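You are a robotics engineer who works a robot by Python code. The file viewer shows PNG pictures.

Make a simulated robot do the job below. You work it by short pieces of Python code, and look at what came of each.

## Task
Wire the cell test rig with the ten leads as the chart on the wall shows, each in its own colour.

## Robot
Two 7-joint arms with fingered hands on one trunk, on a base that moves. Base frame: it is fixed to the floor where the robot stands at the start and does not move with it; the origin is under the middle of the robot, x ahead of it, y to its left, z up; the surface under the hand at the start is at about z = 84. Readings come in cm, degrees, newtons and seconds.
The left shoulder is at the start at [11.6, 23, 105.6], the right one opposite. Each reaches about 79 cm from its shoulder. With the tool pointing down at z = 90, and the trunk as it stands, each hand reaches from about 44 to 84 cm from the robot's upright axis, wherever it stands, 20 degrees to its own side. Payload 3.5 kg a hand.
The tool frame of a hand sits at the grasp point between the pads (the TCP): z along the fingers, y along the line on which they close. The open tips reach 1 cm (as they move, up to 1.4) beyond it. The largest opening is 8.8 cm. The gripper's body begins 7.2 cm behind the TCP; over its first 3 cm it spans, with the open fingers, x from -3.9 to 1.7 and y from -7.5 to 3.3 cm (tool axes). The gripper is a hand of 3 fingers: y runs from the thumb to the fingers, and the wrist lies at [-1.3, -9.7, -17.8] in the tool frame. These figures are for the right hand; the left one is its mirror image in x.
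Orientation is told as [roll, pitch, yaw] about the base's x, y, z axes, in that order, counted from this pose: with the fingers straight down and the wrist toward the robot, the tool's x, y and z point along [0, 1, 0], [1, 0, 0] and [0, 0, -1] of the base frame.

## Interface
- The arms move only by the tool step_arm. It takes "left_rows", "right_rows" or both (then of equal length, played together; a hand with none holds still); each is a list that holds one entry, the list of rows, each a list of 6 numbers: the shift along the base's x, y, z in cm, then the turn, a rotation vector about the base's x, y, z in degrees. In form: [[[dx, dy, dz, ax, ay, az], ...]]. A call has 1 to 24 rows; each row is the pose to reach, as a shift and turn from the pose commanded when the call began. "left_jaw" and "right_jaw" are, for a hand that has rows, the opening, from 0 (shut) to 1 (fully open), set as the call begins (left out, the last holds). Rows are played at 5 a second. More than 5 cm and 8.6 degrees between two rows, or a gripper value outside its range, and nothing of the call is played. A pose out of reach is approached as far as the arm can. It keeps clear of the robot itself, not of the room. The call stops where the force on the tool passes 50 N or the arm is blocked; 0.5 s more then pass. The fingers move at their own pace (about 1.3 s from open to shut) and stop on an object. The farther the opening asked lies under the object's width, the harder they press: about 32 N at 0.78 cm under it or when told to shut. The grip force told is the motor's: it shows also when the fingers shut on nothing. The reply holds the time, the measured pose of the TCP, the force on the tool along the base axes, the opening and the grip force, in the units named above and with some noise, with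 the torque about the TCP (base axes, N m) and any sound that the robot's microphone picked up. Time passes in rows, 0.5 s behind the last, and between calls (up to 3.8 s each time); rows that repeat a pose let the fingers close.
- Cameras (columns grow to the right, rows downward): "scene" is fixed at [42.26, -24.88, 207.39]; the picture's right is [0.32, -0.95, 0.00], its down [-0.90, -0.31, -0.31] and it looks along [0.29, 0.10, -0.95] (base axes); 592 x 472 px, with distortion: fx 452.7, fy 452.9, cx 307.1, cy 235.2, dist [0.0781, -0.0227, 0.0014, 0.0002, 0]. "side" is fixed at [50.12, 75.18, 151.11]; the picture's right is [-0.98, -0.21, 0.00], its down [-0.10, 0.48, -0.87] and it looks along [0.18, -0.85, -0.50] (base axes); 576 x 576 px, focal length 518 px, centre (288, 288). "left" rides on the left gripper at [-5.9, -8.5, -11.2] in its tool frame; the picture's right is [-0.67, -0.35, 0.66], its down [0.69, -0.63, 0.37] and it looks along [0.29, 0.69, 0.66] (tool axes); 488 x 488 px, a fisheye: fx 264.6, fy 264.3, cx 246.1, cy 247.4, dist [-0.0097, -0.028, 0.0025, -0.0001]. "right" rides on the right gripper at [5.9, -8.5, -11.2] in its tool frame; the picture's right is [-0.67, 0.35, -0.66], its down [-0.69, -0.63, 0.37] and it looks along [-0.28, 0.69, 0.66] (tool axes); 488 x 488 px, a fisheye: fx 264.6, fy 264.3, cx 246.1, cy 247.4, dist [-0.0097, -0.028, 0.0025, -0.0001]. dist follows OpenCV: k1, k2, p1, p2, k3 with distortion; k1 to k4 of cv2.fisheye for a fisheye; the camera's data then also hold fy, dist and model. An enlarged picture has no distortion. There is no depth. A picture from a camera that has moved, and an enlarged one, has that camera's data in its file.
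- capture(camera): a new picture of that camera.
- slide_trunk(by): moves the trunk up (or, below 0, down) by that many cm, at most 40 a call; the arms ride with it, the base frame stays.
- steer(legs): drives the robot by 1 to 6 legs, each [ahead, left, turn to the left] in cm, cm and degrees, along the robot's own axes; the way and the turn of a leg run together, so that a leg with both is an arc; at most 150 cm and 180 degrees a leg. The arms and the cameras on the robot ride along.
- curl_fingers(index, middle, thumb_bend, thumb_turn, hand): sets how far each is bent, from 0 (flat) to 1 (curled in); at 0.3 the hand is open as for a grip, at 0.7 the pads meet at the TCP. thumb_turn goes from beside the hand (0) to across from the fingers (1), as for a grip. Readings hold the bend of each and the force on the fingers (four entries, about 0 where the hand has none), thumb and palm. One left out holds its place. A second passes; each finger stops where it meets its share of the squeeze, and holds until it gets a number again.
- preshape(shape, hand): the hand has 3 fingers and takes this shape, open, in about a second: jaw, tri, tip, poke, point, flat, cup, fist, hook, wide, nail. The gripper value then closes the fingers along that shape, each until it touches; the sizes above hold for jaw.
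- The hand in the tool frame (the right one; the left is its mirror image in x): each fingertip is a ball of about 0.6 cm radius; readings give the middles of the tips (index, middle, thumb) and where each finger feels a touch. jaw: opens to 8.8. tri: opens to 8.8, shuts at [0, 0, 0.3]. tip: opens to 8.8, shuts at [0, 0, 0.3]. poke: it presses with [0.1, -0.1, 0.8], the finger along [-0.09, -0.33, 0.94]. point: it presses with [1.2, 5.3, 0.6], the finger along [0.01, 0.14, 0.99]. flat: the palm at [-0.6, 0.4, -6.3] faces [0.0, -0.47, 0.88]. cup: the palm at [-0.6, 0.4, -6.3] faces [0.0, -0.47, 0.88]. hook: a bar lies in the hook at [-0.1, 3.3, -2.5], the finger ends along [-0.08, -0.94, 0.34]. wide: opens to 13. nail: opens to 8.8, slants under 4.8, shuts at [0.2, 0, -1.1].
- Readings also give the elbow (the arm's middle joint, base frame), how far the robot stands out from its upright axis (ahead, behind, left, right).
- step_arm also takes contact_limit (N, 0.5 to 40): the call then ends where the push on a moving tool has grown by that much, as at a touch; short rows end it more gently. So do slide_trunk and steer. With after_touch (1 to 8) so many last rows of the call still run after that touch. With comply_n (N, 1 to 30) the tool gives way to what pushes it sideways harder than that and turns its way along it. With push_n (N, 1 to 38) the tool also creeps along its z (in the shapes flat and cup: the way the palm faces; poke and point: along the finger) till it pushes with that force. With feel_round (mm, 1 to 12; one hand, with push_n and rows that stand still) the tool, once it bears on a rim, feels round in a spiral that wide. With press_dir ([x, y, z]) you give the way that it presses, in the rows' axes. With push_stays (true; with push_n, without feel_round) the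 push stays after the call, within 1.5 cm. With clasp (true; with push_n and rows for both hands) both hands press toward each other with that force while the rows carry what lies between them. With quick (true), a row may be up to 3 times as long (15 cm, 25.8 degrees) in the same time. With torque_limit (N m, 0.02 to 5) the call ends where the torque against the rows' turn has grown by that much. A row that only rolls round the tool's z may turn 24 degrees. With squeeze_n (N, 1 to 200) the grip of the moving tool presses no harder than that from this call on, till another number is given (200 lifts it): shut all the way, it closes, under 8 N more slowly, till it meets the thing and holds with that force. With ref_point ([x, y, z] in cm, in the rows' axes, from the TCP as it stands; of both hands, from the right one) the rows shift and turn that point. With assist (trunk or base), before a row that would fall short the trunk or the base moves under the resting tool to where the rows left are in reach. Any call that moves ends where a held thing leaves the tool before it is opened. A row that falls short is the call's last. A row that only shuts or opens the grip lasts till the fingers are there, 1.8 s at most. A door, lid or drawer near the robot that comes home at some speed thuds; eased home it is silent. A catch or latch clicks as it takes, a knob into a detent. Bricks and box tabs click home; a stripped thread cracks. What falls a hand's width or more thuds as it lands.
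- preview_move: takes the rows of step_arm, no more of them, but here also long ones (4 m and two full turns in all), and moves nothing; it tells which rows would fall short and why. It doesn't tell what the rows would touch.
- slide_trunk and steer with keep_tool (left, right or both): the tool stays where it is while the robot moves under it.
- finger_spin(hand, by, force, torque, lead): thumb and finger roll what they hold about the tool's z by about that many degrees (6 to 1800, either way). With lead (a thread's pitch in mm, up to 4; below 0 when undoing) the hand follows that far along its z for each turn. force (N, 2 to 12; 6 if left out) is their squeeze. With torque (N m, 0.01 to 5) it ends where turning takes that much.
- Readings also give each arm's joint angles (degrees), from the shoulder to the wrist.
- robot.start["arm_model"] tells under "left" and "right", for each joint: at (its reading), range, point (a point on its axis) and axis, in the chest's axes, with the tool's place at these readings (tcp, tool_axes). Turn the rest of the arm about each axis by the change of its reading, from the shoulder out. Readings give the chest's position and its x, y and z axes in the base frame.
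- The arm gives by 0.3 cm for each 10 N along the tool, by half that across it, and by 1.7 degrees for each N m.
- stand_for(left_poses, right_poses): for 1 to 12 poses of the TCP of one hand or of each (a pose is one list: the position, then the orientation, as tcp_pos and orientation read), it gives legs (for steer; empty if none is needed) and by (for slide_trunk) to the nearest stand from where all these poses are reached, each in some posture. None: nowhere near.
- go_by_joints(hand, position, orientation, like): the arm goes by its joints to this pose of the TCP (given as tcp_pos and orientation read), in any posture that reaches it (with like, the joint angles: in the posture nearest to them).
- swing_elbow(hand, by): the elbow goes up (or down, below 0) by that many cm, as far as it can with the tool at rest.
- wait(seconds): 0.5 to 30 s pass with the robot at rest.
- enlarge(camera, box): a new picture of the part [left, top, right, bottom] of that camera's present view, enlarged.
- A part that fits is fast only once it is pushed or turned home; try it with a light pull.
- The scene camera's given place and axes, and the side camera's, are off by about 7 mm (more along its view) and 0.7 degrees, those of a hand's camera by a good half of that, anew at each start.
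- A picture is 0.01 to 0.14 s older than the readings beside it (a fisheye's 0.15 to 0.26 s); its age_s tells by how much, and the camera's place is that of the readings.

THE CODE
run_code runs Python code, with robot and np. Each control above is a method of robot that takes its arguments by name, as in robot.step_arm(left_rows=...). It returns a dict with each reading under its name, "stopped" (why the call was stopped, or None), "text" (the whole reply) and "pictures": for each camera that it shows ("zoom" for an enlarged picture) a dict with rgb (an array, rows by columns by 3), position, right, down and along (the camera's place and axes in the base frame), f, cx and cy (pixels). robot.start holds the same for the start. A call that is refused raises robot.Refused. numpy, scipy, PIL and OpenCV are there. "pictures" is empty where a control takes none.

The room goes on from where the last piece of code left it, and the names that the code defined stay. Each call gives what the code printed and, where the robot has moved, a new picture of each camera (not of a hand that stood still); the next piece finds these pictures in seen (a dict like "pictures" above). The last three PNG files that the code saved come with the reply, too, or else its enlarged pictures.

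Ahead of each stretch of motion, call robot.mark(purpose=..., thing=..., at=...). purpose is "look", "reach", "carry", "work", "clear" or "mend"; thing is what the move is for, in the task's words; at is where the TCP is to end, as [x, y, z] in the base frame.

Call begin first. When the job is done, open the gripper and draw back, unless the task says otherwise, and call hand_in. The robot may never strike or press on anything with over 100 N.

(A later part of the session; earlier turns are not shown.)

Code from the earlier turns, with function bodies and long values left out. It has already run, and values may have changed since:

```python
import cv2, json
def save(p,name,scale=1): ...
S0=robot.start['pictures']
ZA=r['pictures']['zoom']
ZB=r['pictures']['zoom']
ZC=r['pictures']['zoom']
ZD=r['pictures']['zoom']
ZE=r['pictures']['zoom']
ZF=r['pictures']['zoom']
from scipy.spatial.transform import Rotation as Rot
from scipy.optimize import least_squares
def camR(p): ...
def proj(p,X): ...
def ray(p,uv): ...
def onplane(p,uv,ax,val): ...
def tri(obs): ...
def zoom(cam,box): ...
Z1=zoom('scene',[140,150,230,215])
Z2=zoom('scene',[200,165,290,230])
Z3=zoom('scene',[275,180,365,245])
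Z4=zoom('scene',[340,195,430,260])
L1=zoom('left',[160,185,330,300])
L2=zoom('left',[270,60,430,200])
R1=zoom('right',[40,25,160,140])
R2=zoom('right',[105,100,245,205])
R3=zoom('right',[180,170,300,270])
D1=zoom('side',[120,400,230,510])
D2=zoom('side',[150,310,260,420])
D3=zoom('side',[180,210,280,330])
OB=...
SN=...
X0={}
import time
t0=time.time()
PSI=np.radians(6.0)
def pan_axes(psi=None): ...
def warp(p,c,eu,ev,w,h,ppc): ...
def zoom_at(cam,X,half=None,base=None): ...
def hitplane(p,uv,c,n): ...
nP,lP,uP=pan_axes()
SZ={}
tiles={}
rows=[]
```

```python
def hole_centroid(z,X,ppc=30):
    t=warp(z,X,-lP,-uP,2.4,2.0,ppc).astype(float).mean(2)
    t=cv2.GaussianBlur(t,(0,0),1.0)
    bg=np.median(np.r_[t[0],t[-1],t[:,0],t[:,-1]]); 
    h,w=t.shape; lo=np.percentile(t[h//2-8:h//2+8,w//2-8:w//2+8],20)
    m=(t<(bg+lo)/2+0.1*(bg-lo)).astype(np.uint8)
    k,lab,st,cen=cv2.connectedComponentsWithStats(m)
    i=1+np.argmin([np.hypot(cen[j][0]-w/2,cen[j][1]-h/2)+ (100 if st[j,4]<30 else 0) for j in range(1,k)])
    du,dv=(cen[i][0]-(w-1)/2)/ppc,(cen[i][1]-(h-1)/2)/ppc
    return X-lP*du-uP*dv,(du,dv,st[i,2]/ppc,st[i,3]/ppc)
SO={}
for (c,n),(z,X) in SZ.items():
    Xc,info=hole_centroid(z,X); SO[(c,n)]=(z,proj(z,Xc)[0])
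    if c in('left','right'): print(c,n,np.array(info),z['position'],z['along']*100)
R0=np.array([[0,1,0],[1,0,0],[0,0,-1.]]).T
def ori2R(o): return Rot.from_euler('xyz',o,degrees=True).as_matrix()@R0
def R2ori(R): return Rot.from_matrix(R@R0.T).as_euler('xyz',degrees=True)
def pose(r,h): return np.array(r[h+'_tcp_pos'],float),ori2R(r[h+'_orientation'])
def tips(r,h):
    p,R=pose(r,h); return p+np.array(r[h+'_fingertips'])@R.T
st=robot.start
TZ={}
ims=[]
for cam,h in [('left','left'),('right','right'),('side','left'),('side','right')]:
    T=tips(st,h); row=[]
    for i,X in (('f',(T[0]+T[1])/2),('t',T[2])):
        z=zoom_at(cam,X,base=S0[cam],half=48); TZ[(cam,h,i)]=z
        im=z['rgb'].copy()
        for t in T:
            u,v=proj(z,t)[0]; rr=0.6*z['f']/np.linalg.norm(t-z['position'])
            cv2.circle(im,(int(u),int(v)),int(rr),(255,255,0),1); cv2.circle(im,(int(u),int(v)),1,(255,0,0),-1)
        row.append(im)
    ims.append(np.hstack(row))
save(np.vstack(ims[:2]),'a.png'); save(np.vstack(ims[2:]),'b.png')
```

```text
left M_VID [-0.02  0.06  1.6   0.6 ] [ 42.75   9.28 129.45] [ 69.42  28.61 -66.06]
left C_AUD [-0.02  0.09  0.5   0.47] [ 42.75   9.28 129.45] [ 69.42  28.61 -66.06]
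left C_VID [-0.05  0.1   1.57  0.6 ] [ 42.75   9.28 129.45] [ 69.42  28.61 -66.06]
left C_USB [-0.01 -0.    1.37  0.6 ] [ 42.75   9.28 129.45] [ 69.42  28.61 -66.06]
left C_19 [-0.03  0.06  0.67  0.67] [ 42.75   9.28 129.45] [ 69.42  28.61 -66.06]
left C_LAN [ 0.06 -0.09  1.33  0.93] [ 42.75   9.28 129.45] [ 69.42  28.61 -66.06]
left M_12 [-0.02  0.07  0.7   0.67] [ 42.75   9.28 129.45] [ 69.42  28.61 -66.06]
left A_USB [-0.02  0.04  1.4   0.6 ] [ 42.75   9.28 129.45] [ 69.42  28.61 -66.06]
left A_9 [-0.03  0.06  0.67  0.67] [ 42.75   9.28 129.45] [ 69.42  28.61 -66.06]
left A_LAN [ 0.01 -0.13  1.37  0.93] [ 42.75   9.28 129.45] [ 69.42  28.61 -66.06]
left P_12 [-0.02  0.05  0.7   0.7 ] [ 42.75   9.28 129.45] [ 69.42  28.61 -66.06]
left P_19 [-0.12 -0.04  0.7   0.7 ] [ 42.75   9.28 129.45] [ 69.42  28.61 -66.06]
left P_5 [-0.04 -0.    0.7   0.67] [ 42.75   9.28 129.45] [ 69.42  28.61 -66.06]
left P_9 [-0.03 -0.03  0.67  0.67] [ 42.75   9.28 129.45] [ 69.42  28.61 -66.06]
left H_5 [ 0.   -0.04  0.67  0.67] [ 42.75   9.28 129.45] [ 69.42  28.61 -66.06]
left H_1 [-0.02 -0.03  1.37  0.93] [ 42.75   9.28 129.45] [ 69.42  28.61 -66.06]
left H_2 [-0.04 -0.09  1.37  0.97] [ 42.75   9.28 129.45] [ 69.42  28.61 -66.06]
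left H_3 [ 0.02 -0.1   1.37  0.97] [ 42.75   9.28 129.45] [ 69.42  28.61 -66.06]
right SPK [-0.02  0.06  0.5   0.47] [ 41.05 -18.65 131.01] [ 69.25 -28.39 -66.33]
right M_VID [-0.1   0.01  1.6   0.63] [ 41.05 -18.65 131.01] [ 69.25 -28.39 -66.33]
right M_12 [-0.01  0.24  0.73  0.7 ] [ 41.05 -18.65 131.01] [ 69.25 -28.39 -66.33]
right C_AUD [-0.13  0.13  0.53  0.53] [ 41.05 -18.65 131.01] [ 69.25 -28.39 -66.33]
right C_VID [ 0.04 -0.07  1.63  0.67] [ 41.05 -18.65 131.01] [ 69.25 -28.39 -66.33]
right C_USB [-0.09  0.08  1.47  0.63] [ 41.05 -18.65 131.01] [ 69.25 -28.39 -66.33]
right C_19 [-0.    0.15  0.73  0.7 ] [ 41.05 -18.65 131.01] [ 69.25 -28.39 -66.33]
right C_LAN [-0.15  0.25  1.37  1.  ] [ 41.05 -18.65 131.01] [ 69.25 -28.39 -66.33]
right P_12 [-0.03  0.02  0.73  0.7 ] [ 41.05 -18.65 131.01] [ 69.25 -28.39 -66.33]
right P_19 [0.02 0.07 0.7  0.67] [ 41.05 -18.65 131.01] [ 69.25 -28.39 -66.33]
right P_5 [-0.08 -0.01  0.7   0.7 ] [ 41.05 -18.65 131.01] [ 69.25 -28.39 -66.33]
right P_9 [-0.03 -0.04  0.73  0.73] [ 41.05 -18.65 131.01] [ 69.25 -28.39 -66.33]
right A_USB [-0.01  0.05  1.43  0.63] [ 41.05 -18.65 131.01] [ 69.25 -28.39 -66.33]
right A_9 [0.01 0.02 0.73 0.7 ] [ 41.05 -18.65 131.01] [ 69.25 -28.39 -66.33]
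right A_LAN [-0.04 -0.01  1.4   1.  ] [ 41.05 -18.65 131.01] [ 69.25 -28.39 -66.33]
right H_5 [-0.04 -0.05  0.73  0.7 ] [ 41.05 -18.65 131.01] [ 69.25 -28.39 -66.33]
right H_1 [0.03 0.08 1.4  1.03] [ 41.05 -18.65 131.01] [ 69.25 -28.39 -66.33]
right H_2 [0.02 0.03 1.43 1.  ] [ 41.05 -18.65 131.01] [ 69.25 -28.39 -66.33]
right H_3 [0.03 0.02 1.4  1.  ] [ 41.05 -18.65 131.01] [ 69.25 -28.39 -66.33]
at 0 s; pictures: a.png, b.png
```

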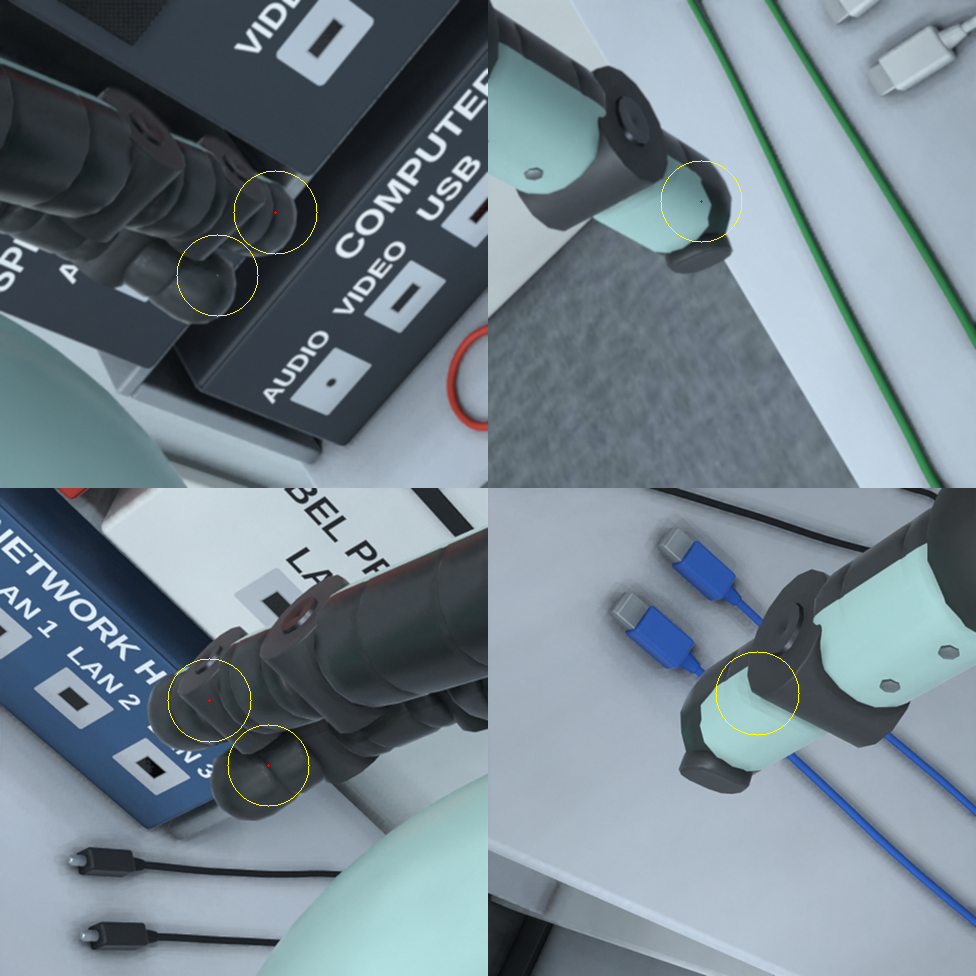

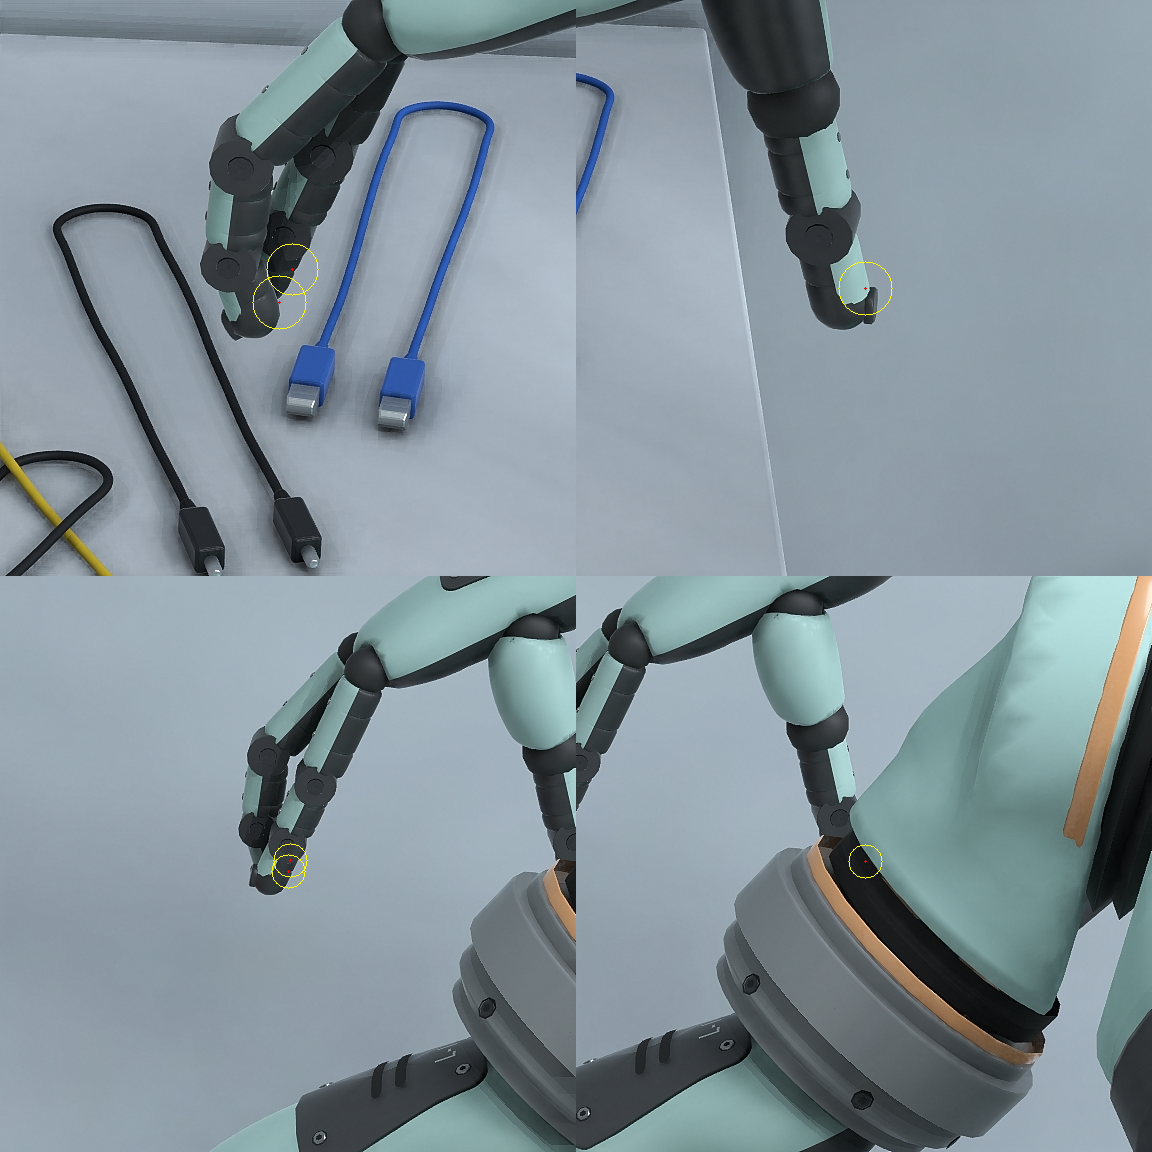

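```python
ims=[]
for cam,h,i in [('scene','left','f'),('scene','left','t'),('scene','right','f')]:
    T=tips(st,h); X=(T[0]+T[1])/2 if i=='f' else T[2]
    z=zoom_at(cam,X,base=S0[cam]); TZ[(cam,h,i)]=z
    im=z['rgb'].copy()
    for t in T:
        u,v=proj(z,t)[0]; rr=0.6*z['f']/np.linalg.norm(t-z['position']); print(h,i,u,v,rr)
        cv2.circle(im,(int(u),int(v)),int(rr),(255,255,0),1)
    ims.append(cv2.resize(im[138:338,196:396],None,fx=2.5,fy=2.5,interpolation=cv2.INTER_CUBIC))
save(np.hstack(ims),'a.png')
PP={'green':(177,227),'red':(255,262),'white':(176,272),'kA':(188,305),'kB':(275,232),'grey':(284,320),'yellow':(370,271),'kC':(335,314),'kD':(410,265),'blue':(370,340)}
PZ={}; ims=[]
ex,ey,ez=np.eye(3)
for n,uv in PP.items():
    X=onplane(S0['scene'],uv,2,84.6)[0]; z=zoom_at('scene',X,base=S0['scene']); PZ[n]=(z,X)
    im=warp(z,X,-ey,-ex,11,11,32); cv2.putText(im,n,(5,20),0,0.7,(255,0,0),2); ims.append(im); print(n,X)
save(np.vstack([np.hstack(ims[:3]),np.hstack(ims[3:6])]),'b.png'); save(np.vstack([np.hstack(ims[6:8]),np.hstack(ims[8:])]),'c.png')
```

```text
left f 309.89182355177934 244.86091664659352 16.694408860276425
left f 276.5097114742357 230.65578536270462 16.582303145114267
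left f 168.17954202158262 512.3172752597338 16.836249983073614
left t 434.96180582876696 -30.2348786387348 16.71202348123142
left t 401.5444715845779 -44.45499805459505 16.599799480977765
left t 293.1000006979018 237.50367878829607 16.8540142635724
right f 273.5106312207231 233.03554098062904 18.36348567397028
right f 314.3646583124777 246.12462386123445 18.346802774020293
right f 188.09570342035207 542.6485565277949 18.542235821471227
green [70.61 23.99 84.6 ]
red [68.09 -0.69 84.6 ]
white [58.47 18.89 84.6 ]
kA [51.15 12.1  84.6 ]
kB [78.19 -2.94 84.6 ]
grey [ 55.62 -13.79  84.6 ]
yellow [ 75.98 -31.83  84.6 ]
kC [ 61.55 -26.24  84.6 ]
kD [ 81.23 -41.83  84.6 ]
blue [ 58.08 -37.01  84.6 ]
at 0 s; pictures: a.png, b.png, c.png
```

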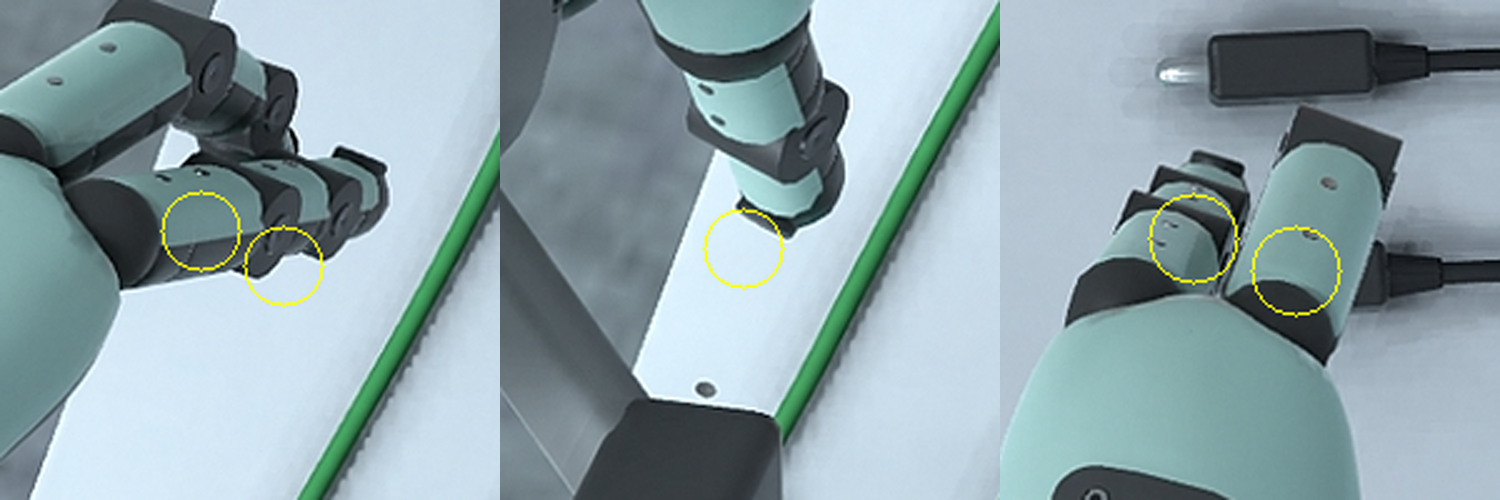

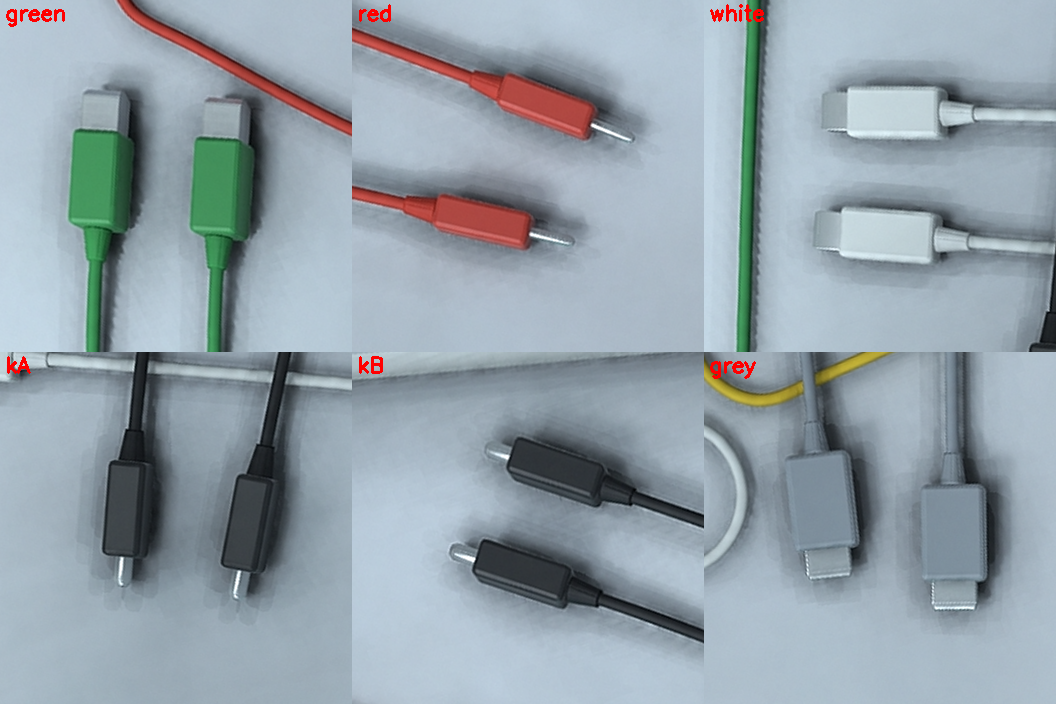

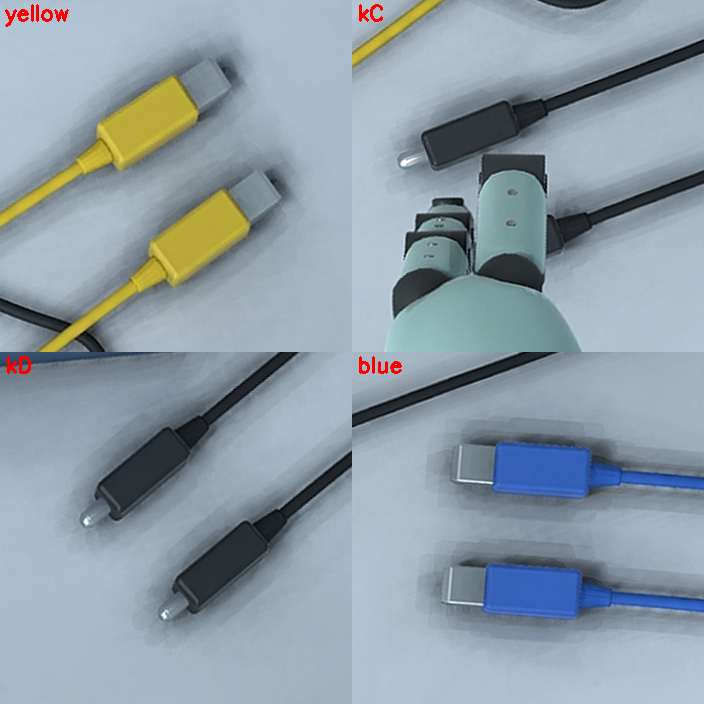

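```python
CORR={c:np.zeros(6) for c in ['scene','side','left','right']}
def cor(p,cam,c=None,g=None):
    c=CORR[cam] if c is None else c
    R=camR(p); U,_,Vt=np.linalg.svd(R); R=U@Vt
    q=dict(p); q['position']=np.array(p['position'])+c[:3]@R
    R2=Rot.from_rotvec(np.radians(c[3:])).as_matrix().T@R
    if g is not None:
        q['position']=q['position']+g[:3]; R2=R2@Rot.from_rotvec(np.radians(g[3:])).as_matrix().T
    q['right'],q['down'],q['along']=R2
    return q
def slim(p): return {k:v for k,v in p.items() if k!='rgb'}
OBS=[]  # cam, pic, uv, point(name or xyz), sigma px, group
for (c,n),(z,uv) in SO.items(): OBS.append((c,slim(z),uv,n,0.7,c+'0' if c in('left','right') else None))
TL,TR=tips(st,'left'),tips(st,'right')
for key,uv,X,s in [(('left','left','f'),(255,212),TL[0],4),(('left','left','f'),(196,282),TL[1],4),(('left','left','t'),(202,218),TL[2],10),
  (('right','right','f'),(189,223),TR[0],4),(('right','right','f'),(252,291),TR[1],4),(('right','right','t'),(234,234),TR[2],10),
  (('side','left','f'),(253,311),TL[1],3),(('side','left','t'),(265,302),TL[2],3),(('side','right','f'),(269,301),TR[0],2.5),
  (('scene','left','f'),(335.2,214),TL[0],2.5),(('scene','left','t'),(314.4,214.8),TL[2],2.5),(('scene','right','f'),(279.2,216.8),TR[0],3)]:
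    OBS.append((key[0],slim(TZ[key]),np.array(uv,float),X,s,None)); print(key,proj(TZ[key],X)[0],uv)
PTS={n:X0[n].copy() for n in SN}
def addpt(n,obs,s=1.5):
    PTS[n]=tri([(p,uv) for c,p,uv in obs])[0]
    for c,p,uv in obs: OBS.append((c,slim(p),np.array(uv,float),n,s,c+'0' if c in('left','right') else None))
UP=SN[:7]; LO=SN[7:]
def BA(verbose=True):
    global PSI,nP,lP,uP,GR
    cams=list(CORR); names=list(PTS); groups=sorted({o[5] for o in OBS if o[5]})
    x0=np.r_[np.concatenate([CORR[c] for c in cams]),np.concatenate([PTS[n] for n in names]),np.zeros(6*len(groups))]
    def unpack(x):
        C={c:x[6*i:6*i+6] for i,c in enumerate(cams)}; k=24
        P={n:x[k+3*i:k+3*i+3] for i,n in enumerate(names)}; k+=3*len(names)
        G={g:x[k+6*i:k+6*i+6] for i,g in enumerate(groups)}
        return C,P,G
    def f(x,split=False):
        C,P,G=unpack(x); r=[]
        for c,p,uv,n,s,g in OBS:
            X=P[n] if isinstance(n,str) else n
            r.append((proj(cor(p,c,C[c],G.get(g)),X)[0]-uv)/s)
        if split: return r
        for c in cams:
            k=1 if c in('scene','side') else 0.55
            r.append(C[c]/(k*np.array([.5,.5,.9,.5,.5,.5])))
        for g in groups: r.append(G[g]/np.array([.03,.03,.03,.06,.06,.06]))
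        for row in (UP,LO):
            Q=np.array([P[n] for n in row]); r.append((Q[:,2]-Q[:,2].mean())/0.03)
        return np.concatenate(r)
    s=least_squares(f,x0,loss='soft_l1')
    C,P,GR=unpack(s.x); CORR.update({c:C[c].copy() for c in C}); PTS.update({n:P[n].copy() for n in P})
    rr=np.array([np.linalg.norm(a) for a in f(s.x,True)])
    if verbose:
        print('rms',np.sqrt((rr**2).mean()),'bad',[(OBS[i][0],OBS[i][3],OBS[i][5],round(rr[i],1)) for i in np.argsort(-rr)[:6]])
        for c in cams: print(c,CORR[c])
    for row in (UP,LO):
        Q=np.array([PTS[n] for n in row]); k=np.polyfit(Q[:,1],Q[:,0],1)
        if verbose: print('psi',np.degrees(np.arctan(-k[0])),'x at y=0',k[1],'res',Q[:,0]-np.polyval(k,Q[:,1]))
    PSI=np.arctan(-k[0]); nP,lP,uP=pan_axes()
    cov=np.linalg.inv(s.jac.T@s.jac); sd=np.sqrt(np.diag(cov))
    if verbose:
        for i,n in enumerate(names): print(n,PTS[n],sd[24+3*i:27+3*i])
BA()
```

```text
('left', 'left', 'f') [275.14 212.59] (255, 212)
('left', 'left', 'f') [217.38 275.08] (196, 282)
('left', 'left', 't') [213.1  201.22] (202, 218)
('right', 'right', 'f') [209.15 212.25] (189, 223)
('right', 'right', 'f') [268.22 277.94] (252, 291)
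('right', 'right', 't') [269.31 205.26] (234, 234)
('side', 'left', 'f') [279.24 302.43] (253, 311)
('side', 'left', 't') [289.39 288.16] (265, 302)
('side', 'right', 'f') [288.79 295.45] (269, 301)
('scene', 'left', 'f') [309.89 244.86] (335.2, 214)
('scene', 'left', 't') [293.1 237.5] (314.4, 214.8)
('scene', 'right', 'f') [273.51 233.04] (279.2, 216.8)
rms 0.6504406823231339 bad [('scene', array([ 46.13,  15.13, 118.07]), None, np.float64(3.2)), ('left', array([ 46.13,  15.13, 118.07]), None, np.float64(2.7)), ('scene', array([ 55.95,  14.69, 117.92]), None, np.float64(2.3)), ('left', array([ 55.95,  14.69, 117.92]), None, np.float64(1.8)), ('right', array([ 44.55, -24.56, 119.62]), None, np.float64(1.3)), ('left', array([ 56.06,  16.03, 117.8 ]), None, np.float64(1.0))]
scene [ 0.44 -0.27 -0.39 -0.47 -0.58 -0.65]
side [ 0.3  -0.46  0.03 -0.18  0.2   0.04]
left [ 0.2  -0.14 -0.34 -0.18  0.26  0.11]
right [ 0.15 -0.08  0.2   0.27  0.37 -0.27]
psi 5.782926163890035 x at y=0 81.94926022521352 res [-0. -0.  0. -0. -0.  0. -0.]
psi 5.780586007012532 x at y=0 81.92958995271148 res [-0.    0.    0.   -0.    0.    0.    0.   -0.01  0.   -0.01 -0.   -0.    0.01]
SPK [ 79.08  28.35 100.44] [0.14 0.09 0.13]
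M_VID [ 80.19  17.39 100.44] [0.13 0.08 0.13]
M_12 [ 81.4    5.44 100.44] [0.12 0.06 0.13]
A_USB [ 82.56  -6.01 100.44] [0.12 0.06 0.13]
A_9 [ 83.31 -13.48 100.45] [0.12 0.07 0.13]
A_LAN [ 84.07 -20.94 100.44] [0.13 0.08 0.13]
LP [ 85.43 -34.38 100.44] [0.14 0.11 0.13]
C_AUD [78.91 29.83 87.94] [0.16 0.11 0.16]
C_VID [79.44 24.65 87.94] [0.16 0.1  0.16]
C_USB [79.96 19.48 87.94] [0.16 0.09 0.15]
C_19 [80.48 14.3  87.94] [0.15 0.08 0.15]
C_LAN [81.01  9.12 87.94] [0.15 0.07 0.15]
P_12 [81.8   1.26 87.94] [0.15 0.07 0.15]
P_19 [82.33 -3.91 87.94] [0.15 0.07 0.15]
P_5 [82.84 -9.09 87.94] [0.15 0.07 0.15]
P_9 [ 83.38 -14.28  87.94] [0.15 0.08 0.15]
H_5 [ 84.17 -22.23  87.95] [0.16 0.09 0.15]
H_1 [ 84.72 -27.6   87.94] [0.16 0.1  0.16]
H_2 [ 85.27 -32.99  87.95] [0.17 0.11 0.16]
H_3 [ 85.82 -38.37  87.94] [0.17 0.12 0.16]
at 0 s; pictures: none, as the robot has not moved
```

```python
def czoom(cam,box): return cor(zoom(cam,box),cam)
def cap(cam): return cor(robot.capture(camera=cam)['pictures'][cam],cam)
def zat(cam,X,half=None,base=None):
    b=base if base is not None else cap(cam)
    return cor(zoom_at(cam,X,half,base=b),cam)
SC=cor(S0['scene'],'scene'); SD=cor(S0['side'],'side')
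cZA,cZB,cZC=[cor(z,'scene') for z in (ZA,ZB,ZC)]; cZD,cZE,cZF=[cor(z,'side') for z in (ZD,ZE,ZF)]
print(tri([(cZA,(514,236)),(cZD,(454,24))]), tri([(cZA,(478,263)),(cZD,(496,48))]), tri([(cZB,(301,359)),(cZF,(392,317))]))
def topview(zs,zpl=84.3,x0=35,x1=100,y0=-80,y1=45,ppc=10,grid=True):
    c=np.array([(x0+x1)/2,(y0+y1)/2,zpl]); out=None
    for z in zs:
        im=warp(z,c,-ey,-ex,y1-y0,x1-x0,ppc)
        w=dict(z); m=np.zeros(z['rgb'].shape,np.uint8); m[3:-3,3:-3]=255; w['rgb']=m
        mk=warp(w,c,-ey,-ex,y1-y0,x1-x0,ppc)[...,0]>250
        if out is None: out=im
        else: out[mk]=im[mk]
    out=out.copy()
    if grid:
        for x in range(int(np.ceil(x0/10))*10,int(x1)+1,10):
            v=int((x1-x)*ppc); cv2.line(out,(0,v),(12,v),(255,0,0),1); cv2.putText(out,str(x),(14,v+4),0,0.45,(255,0,0),1)
            for y in range(int(np.ceil(y0/10))*10,int(y1)+1,10): cv2.drawMarker(out,(int((y1-y)*ppc),v),(255,0,255),cv2.MARKER_CROSS,5)
        for y in range(int(np.ceil(y0/10))*10,int(y1)+1,10):
            u=int((y1-y)*ppc); cv2.putText(out,str(y),(u-10,14),0,0.45,(255,0,0),1)
    return out
save(topview([SC,cZA,cZB,cZC],ppc=11),'a.png')
zb=czoom('scene',[0,300,330,472]); save(zb,'b.png')
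print('table front',onplane(SC,[(120,325),(300,372),(500,423),(520,226),(160,190)],2,84))
```

```text
(array([68.13, -3.53, 84.52]), array([0.01, 0.01])) (array([64.83, -1.53, 84.64]), array([0.07, 0.07])) (array([ 60.99, -21.97,  84.73]), array([0.01, 0.01]))
table front [[ 39.03  27.32  84.  ]
 [ 43.58 -22.11  84.  ]
 [ 49.4  -72.7   84.  ]
 [102.11 -67.31  84.  ]
 [ 78.05  34.22  84.  ]]
at 0 s; pictures: a.png, b.png
```

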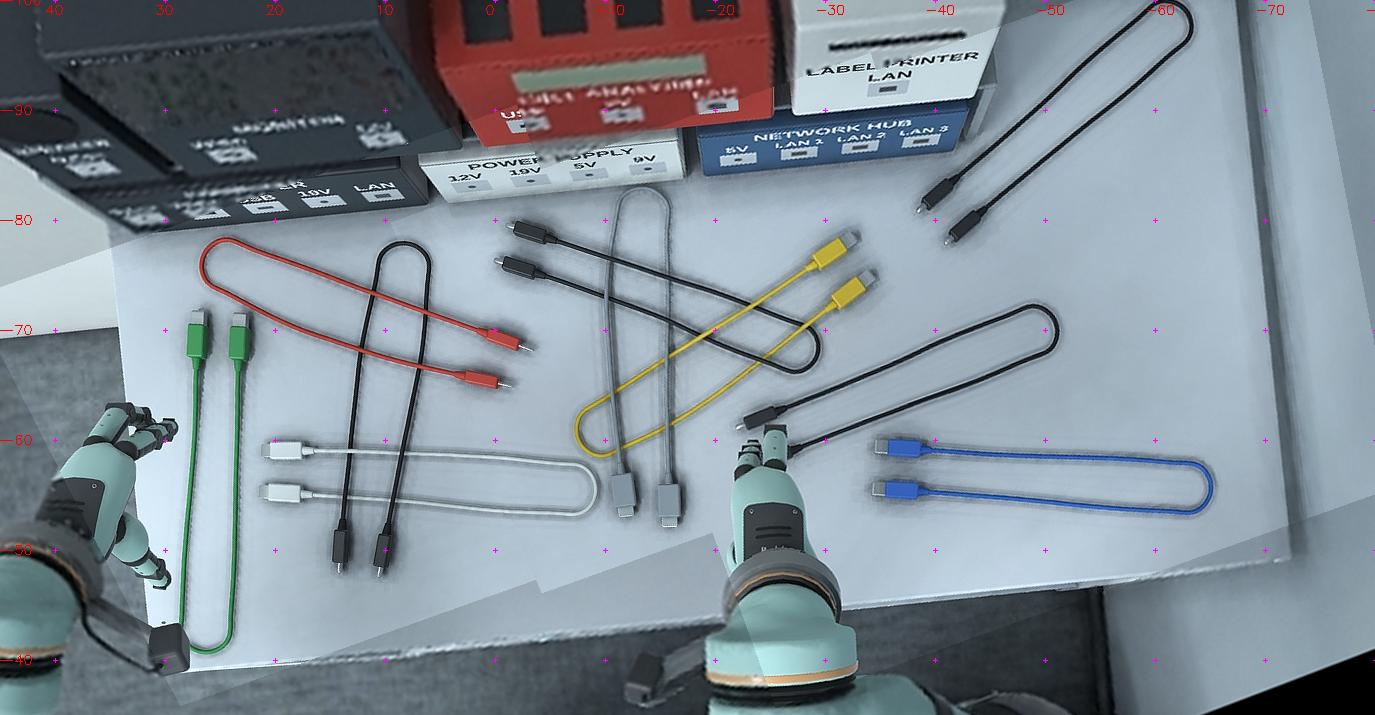

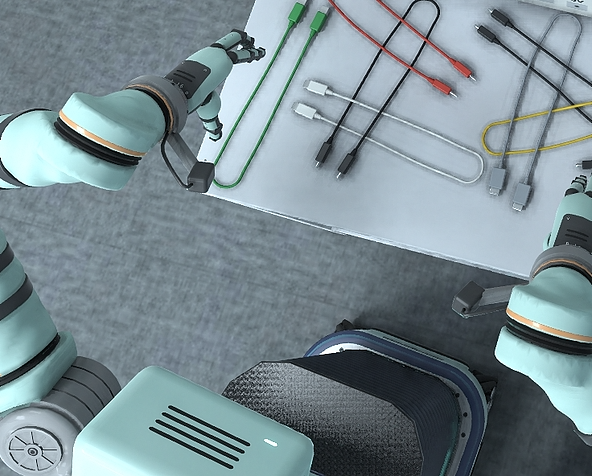

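```python
AM=robot.start['arm_model']
ARM={h:dict(at=np.array(AM[h]['at']),rng=np.array(AM[h]['range']),pt=np.array(AM[h]['point']),ax=np.array(AM[h]['axis'])/np.linalg.norm(AM[h]['axis'],axis=1,keepdims=True),tcp=np.array(AM[h]['tcp']),R=np.array(AM[h]['tool_axes']).T) for h in('left','right')}
def rodr(a,t):
    K=np.array([[0,-a[2],a[1]],[a[2],0,-a[0]],[-a[1],a[0],0]]); return np.eye(3)+np.sin(t)*K+(1-np.cos(t))*K@K
def chest(r): return np.array(r['chest position'],float),np.array(r['chest axes'],float).T
def fk(h,q,ch):
    A=ARM[h]; R=ch[1].copy(); t=ch[0].copy(); P=[];W=[]
    d=np.radians(np.array(q)-A['at'])
    for i in range(7):
        P.append(R@A['pt'][i]+t); W.append(R@A['ax'][i])
        Ri=rodr(A['ax'][i],d[i]); t=t+R@(A['pt'][i]-Ri@A['pt'][i]); R=R@Ri
    return R@A['tcp']+t,R@A['R'],np.array(P),np.array(W)
for h in ARM:
    p,R,P,W=fk(h,st[h+'_joint angles'],chest(st)); print(h,p,R2ori(R)); print(P)
    print('wrist in tool',(P[5]-p)@R,'j7 axis',W[6]@R, 'len',np.linalg.norm(P[3]-P[1]),np.linalg.norm(P[5]-P[3]))
ims=[]
for X in [(58.8,13.2,84.3),(54.5,11.2,84.3),(70,9,84.3),(75,-13,84.3),(69,-22,84.3),(63,-13,84.3)]:
    z=zat('side',X,base=SD); ims.append(z['rgb'][88:488,88:488])
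save(np.vstack([np.hstack(ims[:3]),np.hstack(ims[3:])]),'a.png')
ims=[]
for X in [(70,24,84.6),(57,19,84.6),(55,-13.5,84.6),(50,12,84.6),(67,0,84.6),(57,-37,84.6)]:
    z=zat('side',X,base=SD); ims.append(z['rgb'][88:488,88:488])
save(np.vstack([np.hstack(ims[:3]),np.hstack(ims[3:])]),'b.png')
```

```text
left [ 50.7   15.17 118.65] [ 0.06 -0.19 -0.05]
[[  9.32  17.29 102.97]
 [ 11.55  23.02 105.74]
 [ 16.9   28.61 110.39]
 [ 30.5   39.41 122.69]
 [ 35.09  33.06 128.21]
 [ 40.95  16.43 136.4 ]
 [ 44.28  16.43 132.02]]
wrist in tool [  1.28  -9.7  -17.78] j7 axis [ 0.  -0.6 -0.8] len 30.248143568725506 28.724299202498486
right [ 49.04 -24.52 120.21] [ 0.   -0.12 -0.  ]
[[  9.32 -17.31 102.97]
 [ 11.61 -23.05 105.63]
 [ 15.68 -30.1  109.57]
 [ 26.52 -44.73 120.57]
 [ 31.62 -40.   127.17]
 [ 39.32 -25.79 137.97]
 [ 42.64 -25.79 133.59]]
wrist in tool [ -1.28  -9.68 -17.78] j7 axis [0.  0.6 0.8] len 30.25418594231918 28.731312279810684
at 0 s; pictures: a.png, b.png
```

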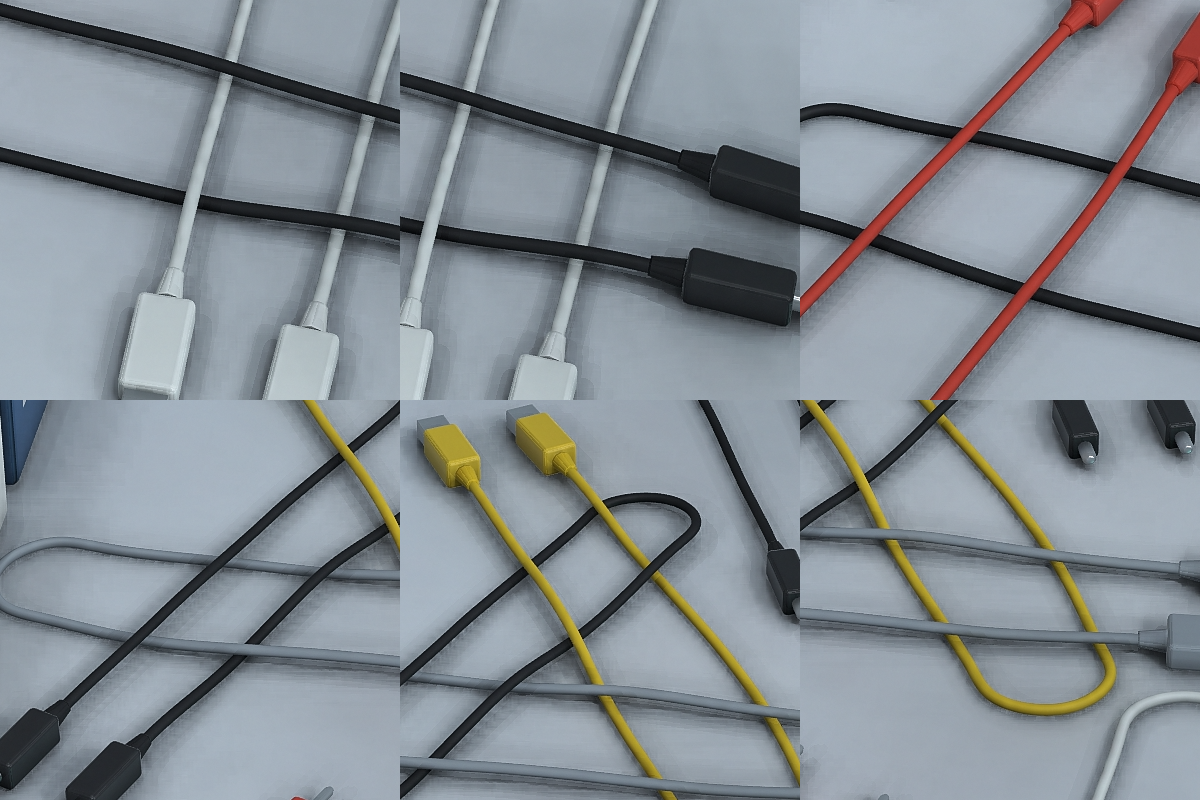

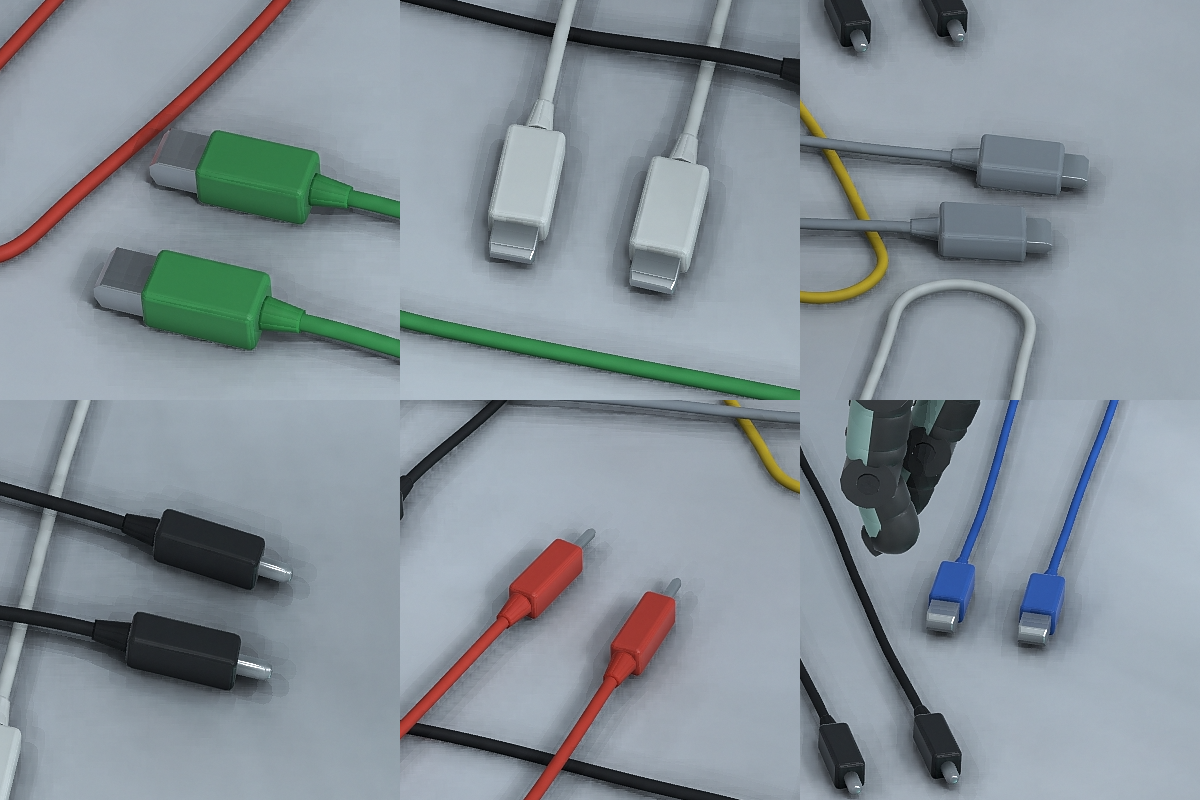

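```python
from scipy.spatial import ConvexHull
from scipy.ndimage import map_coordinates
DIM={'lan':dict(w=1.6,h=1.4,L=1.3,tw=1.2,th=0.8),'usb':dict(w=1.6,h=1.0,L=1.1,tw=1.2,th=0.45),'vid':dict(w=2.0,h=1.1,L=1.0,tw=1.4,th=0.45),
     'dc':dict(w=1.2,h=1.2,L=1.0,tw=0.55,th=0),'aud':dict(w=1.2,h=1.2,L=1.4,tw=0.35,th=0)}
KIND={'green':'lan','yellow':'lan','blue':'lan','white':'usb','grey':'vid','red':'aud','kA':'dc','kB':'dc','kC':'dc','kD':'dc'}
_sph=np.array([[np.cos(a)*np.cos(b),np.sin(a)*np.cos(b),np.sin(b)] for a in np.arange(12)*np.pi/6 for b in np.arange(-3,4)*np.pi/6])
def parts(D):
    r=0.15; bl=D.get('bl',3.0)/2
    body=np.array([np.array([sx*(bl-r),sy*(D['w']/2-r),sz*(D['h']/2-r)])+r*v for sx in(-1,1) for sy in(-1,1) for sz in(-1,1) for v in _sph if v[0]*sx>=-1e-6 and v[1]*sy>=-1e-6 and v[2]*sz>=-1e-6])
    ang=np.arange(16)*np.pi/8; ring=lambda x,rr: np.stack([np.full(16,x),rr*np.cos(ang),rr*np.sin(ang)],1)
    x1=bl+D['L']
    if D['th']>0:
        rect=lambda x,a,b: np.array([[x,sy*a/2,sz*b/2] for sy in(-1,1) for sz in(-1,1)])
        tip=np.vstack([rect(bl,D['tw'],D['th']),rect(x1-0.2,D['tw'],D['th']),rect(x1,D['tw']-0.2,D['th']-0.2)])
    else: tip=np.vstack([ring(bl,D['tw']/2),ring(x1-0.2,D['tw']/2),ring(x1,D['tw']/2-0.1)])
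    rel=np.vstack([ring(-bl,0.40),ring(-bl-1.0,0.27)])
    return [body,tip,rel]
def inside(H,uv,m=0): return (uv@H.equations[:,:2].T+H.equations[:,2]<m).all(1)
def outline(z,D,c,R,step=0.12,occ=None):
    PS=parts(D); UV=[proj(z,c+P@R.T) for P in PS]; HS=[ConvexHull(u) for u in UV]
    ca=(np.array(z['position'])-c)@R; bl=D.get('bl',3.0)/2
    front=[None,ca[0]>bl,ca[0]<-bl]; out=[]
    for k,(P,u,H) in enumerate(zip(PS,UV,HS)):
        vs=H.vertices
        for a,b in zip(vs,np.roll(vs,-1)):
            d=u[b]-u[a]; L=np.linalg.norm(d)
            if L<1e-6: continue
            n=np.array([d[1],-d[0]])/L; m=L/(step*z['f']/np.linalg.norm(ca)); N=int(m)
            if N==0: continue
            for s in (np.arange(N)+.5)/N:
                uv=u[a]+s*d; hid=False
                if k==0: hid=any(front[j] and inside(HS[j],uv[None],1.0)[0] for j in(1,2))
                else: hid=(not front[k]) and inside(HS[0],uv[None],1.5)[0]
                X=P[a]+s*(P[b]-P[a])
                if k==2 and X[0]<-bl-0.97: hid=True
                if not hid: out.append((k,a,b,s,*uv,*n))
    out=np.array(out)
    if occ is not None and len(out):
        X=c+spts(PS,out)@R.T; out=out[~occ(z,X)]
    return out
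def spts(PS,o): return np.array([PS[int(k)][int(a)]*(1-s)+PS[int(k)][int(b)]*s for k,a,b,s in o[:,:4]]).reshape(-1,3)
def edge_search(z,o,Rpx):
    if '_f' not in z: z['_f']=cv2.GaussianBlur(np.sqrt(z['rgb'].astype(np.float32)+4)*16,(0,0),1.0)
    ts=np.arange(-Rpx-1,Rpx+1.01,0.5); U=o[:,4:5]+o[:,6:7]*ts; V=o[:,5:6]+o[:,7:8]*ts
    I=np.stack([map_coordinates(z['_f'][...,ch],[V,U],order=1,mode='nearest') for ch in range(3)],-1)
    G=np.linalg.norm(I[:,4:]-I[:,:-4],axis=2); tt=ts[2:-2]
    i=np.argmax(G*np.exp(-0.5*(tt/(Rpx*0.9))**2),1); g=G[np.arange(len(i)),i]
    return tt[i],np.clip(g/25,0.05,1)
def fitplug(zs,D,c,R,sig=(1,1,0.02,0.3,0.3,20),free=(),occ=None,rad=(0.45,0.3,0.2,0.12,0.1),verbose=False):
    c0=np.array(c,float); R0_=R.copy(); D=dict(D); x=np.r_[np.zeros(6),[D.get(k,3.0) for k in free]]; x00=x.copy()
    def st_(x):
        E=dict(D); E.update(zip(free,x[6:])); return c0+R0_@x[:3],R0_@Rot.from_rotvec(np.radians(x[3:6])).as_matrix(),E
    for rr in rad:
        c,R,E=st_(x); data=[]
        for z in zs:
            o=outline(z,E,c,R,occ=occ)
            if len(o)==0: continue
            Hh,Ww=z['rgb'].shape[:2]; o=o[(o[:,4]>3)&(o[:,4]<Ww-3)&(o[:,5]>3)&(o[:,5]<Hh-3)]
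            if len(o)==0: continue
            ppc=z['f']/np.linalg.norm(c-z['position'])
            t,w=edge_search(z,o,max(2.0,round(rr*ppc))); data.append((z,o,o[:,4:6]+o[:,6:8]*t[:,None],w,ppc,spts(parts(E),o)))
        def f(x):
            c,R,E=st_(x); PS=parts(E) if free else None
            r=[((proj(z,c+(spts(PS,o) if free else Q)@R.T)-tg)*o[:,6:8]).sum(1)*w/ppc/max(0.03,rr/4) for z,o,tg,w,ppc,Q in data]
            return np.concatenate(r+[x[:6]/np.array(sig),(x[6:]-x00[6:])/0.3])
        s=least_squares(f,x,loss='cauchy'); x=s.x
    c,R,E=st_(x)
    return c,R,E,float(np.mean(np.abs(s.fun[:-len(x)])<1.2))
def drawplug(z,D,c,R,occ=None,half=3.6,size=330,col=(255,255,0)):
    u,v=proj(z,c+R[:,0]*0.3)[0]; ppc=z['f']/np.linalg.norm(c-z['position']); k=size/(2*half*ppc)
    M=np.array([[k,0,size/2-k*u],[0,k,size/2-k*v]]); im=cv2.warpAffine(z['rgb'],M,(size,size),flags=cv2.INTER_CUBIC)
    for o in outline(z,D,c,R,occ=occ): 
        a=M@[o[4],o[5],1]; 
        if 0<=a[0]<size-1 and 0<=a[1]<size-1: im[int(round(a[1])),int(round(a[0]))]=col; cv2.circle(im,(int(round(a[0])),int(round(a[1]))),1,col,-1) if size>450 else None
    return im
def Rz(d): return Rot.from_euler('z',d,degrees=True).as_matrix()
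def heading(R): return np.degrees(np.arctan2(R[1,0],R[0,0]))
# first guesses read from the top view (u,v at 11 px/cm)
G={'green1':(197,340,0),'green2':(239,343,0),'red1':(503,339,-110),'red2':(481,379,-100),'white1':(287,450,90),'white2':(285,492,88),'kA1':(340,547,178),'kA2':(383,550,172),
'kB1':(529,232,73),'kB2':(518,267,72),'grey1':(623,491,-175),'grey2':(669,499,180),'yellow1':(829,253,-55),'yellow2':(848,291,-52),'kC1':(762,416,110),'kC2':(778,455,110),'kD1':(938,192,135),'kD2':(965,222,135),'blue1':(904,448,87),'blue2':(902,490,87)}
PL={}; VZ={}
for n in ['green','red','white','kA','kB','grey','yellow','kC','kD','blue']:
    cs=[np.array([100-G[n+i][1]/11,45-G[n+i][0]/11,84.3]) for i in '12']; m=(cs[0]+cs[1])/2
    VZ[n]=[cor(PZ[n][0],'scene')]+([zat('side',m,base=SD)])
ims=[]
for n in ['green1','green2','white1','white2','grey1','grey2','kA1','kA2','red1','red2']:
    u,v,hd=G[n]; D=DIM[KIND[n[:-1]]]; X=np.array([100-v/11,45-u/11,84.3]); c=hitplane(SC,proj(SC,X),[0,0,84+D['h']/2],ez)[0]
    c,R,E,q=fitplug(VZ[n[:-1]],D,c,Rz(hd),sig=(1,1,.5,1,3,20),free=('w','h','L','tw','bl')+(('th',) if D['th'] else ()))
    print(n,c,Rot.from_matrix(R).as_euler('xyz',degrees=True),{k:round(float(v),2) for k,v in E.items()},round(q,2),'table',round(c[2]-E['h']/2,2))
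    if n[-1]=='1': ims.append(np.vstack([drawplug(z,E,c,R,size=280) for z in VZ[n[:-1]]]))
save(np.hstack(ims),'a.png')
```

```text
green1 [68.96 26.78 84.47] [ 8.21 -3.02 -0.82] {'w': 1.91, 'h': 0.86, 'L': 1.07, 'tw': 1.24, 'th': 0.76, 'bl': 3.0} 0.84 table 84.04
green2 [68.76 22.98 84.47] [ 0.33 -2.32 -1.12] {'w': 1.96, 'h': 0.68, 'L': 1.24, 'tw': 1.0, 'th': 1.02, 'bl': 3.03} 0.84 table 84.13
white1 [58.99 18.77 84.5 ] [ 0.05  2.28 89.55] {'w': 1.56, 'h': 0.86, 'L': 0.91, 'tw': 1.14, 'th': 0.45, 'bl': 2.97} 0.97 table 84.07
white2 [55.14 18.96 84.41] [-0.09 -0.86 86.44] {'w': 1.56, 'h': 0.92, 'L': 0.95, 'tw': 1.17, 'th': 0.41, 'bl': 2.93} 0.97 table 83.95
grey1 [ 55.41 -11.74  84.6 ] [  -0.19    1.6  -173.42] {'w': 2.01, 'h': 0.94, 'L': 0.94, 'tw': 1.36, 'th': 0.46, 'bl': 2.94} 0.95 table 84.13
grey2 [ 54.46 -15.89  84.54] [   0.12    0.36 -178.78] {'w': 1.98, 'h': 1.11, 'L': 0.93, 'tw': 1.37, 'th': 0.45, 'bl': 2.95} 0.87 table 83.98
kA1 [50.31 13.78 84.54] [ -0.02   2.88 177.25] {'w': 1.55, 'h': 0.72, 'L': 0.78, 'tw': 0.17, 'th': 0.0, 'bl': 3.0} 0.91 table 84.17
kA2 [49.91  9.95 84.55] [ -0.06   2.94 170.94] {'w': 1.45, 'h': 0.85, 'L': 0.28, 'tw': 0.51, 'th': 0.0, 'bl': 3.0} 0.94 table 84.12
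red1 [69.05 -0.8  84.59] [   0.03   -0.36 -110.54] {'w': 1.06, 'h': 1.07, 'L': 1.41, 'tw': 0.13, 'th': 0.0, 'bl': 2.89} 0.95 table 84.06
red2 [65.42  1.14 84.61] [   0.03   -0.54 -102.82] {'w': 1.07, 'h': 1.04, 'L': 1.44, 'tw': 0.14, 'th': 0.0, 'bl': 2.85} 0.92 table 84.09
at 0 s; pictures: a.png
```

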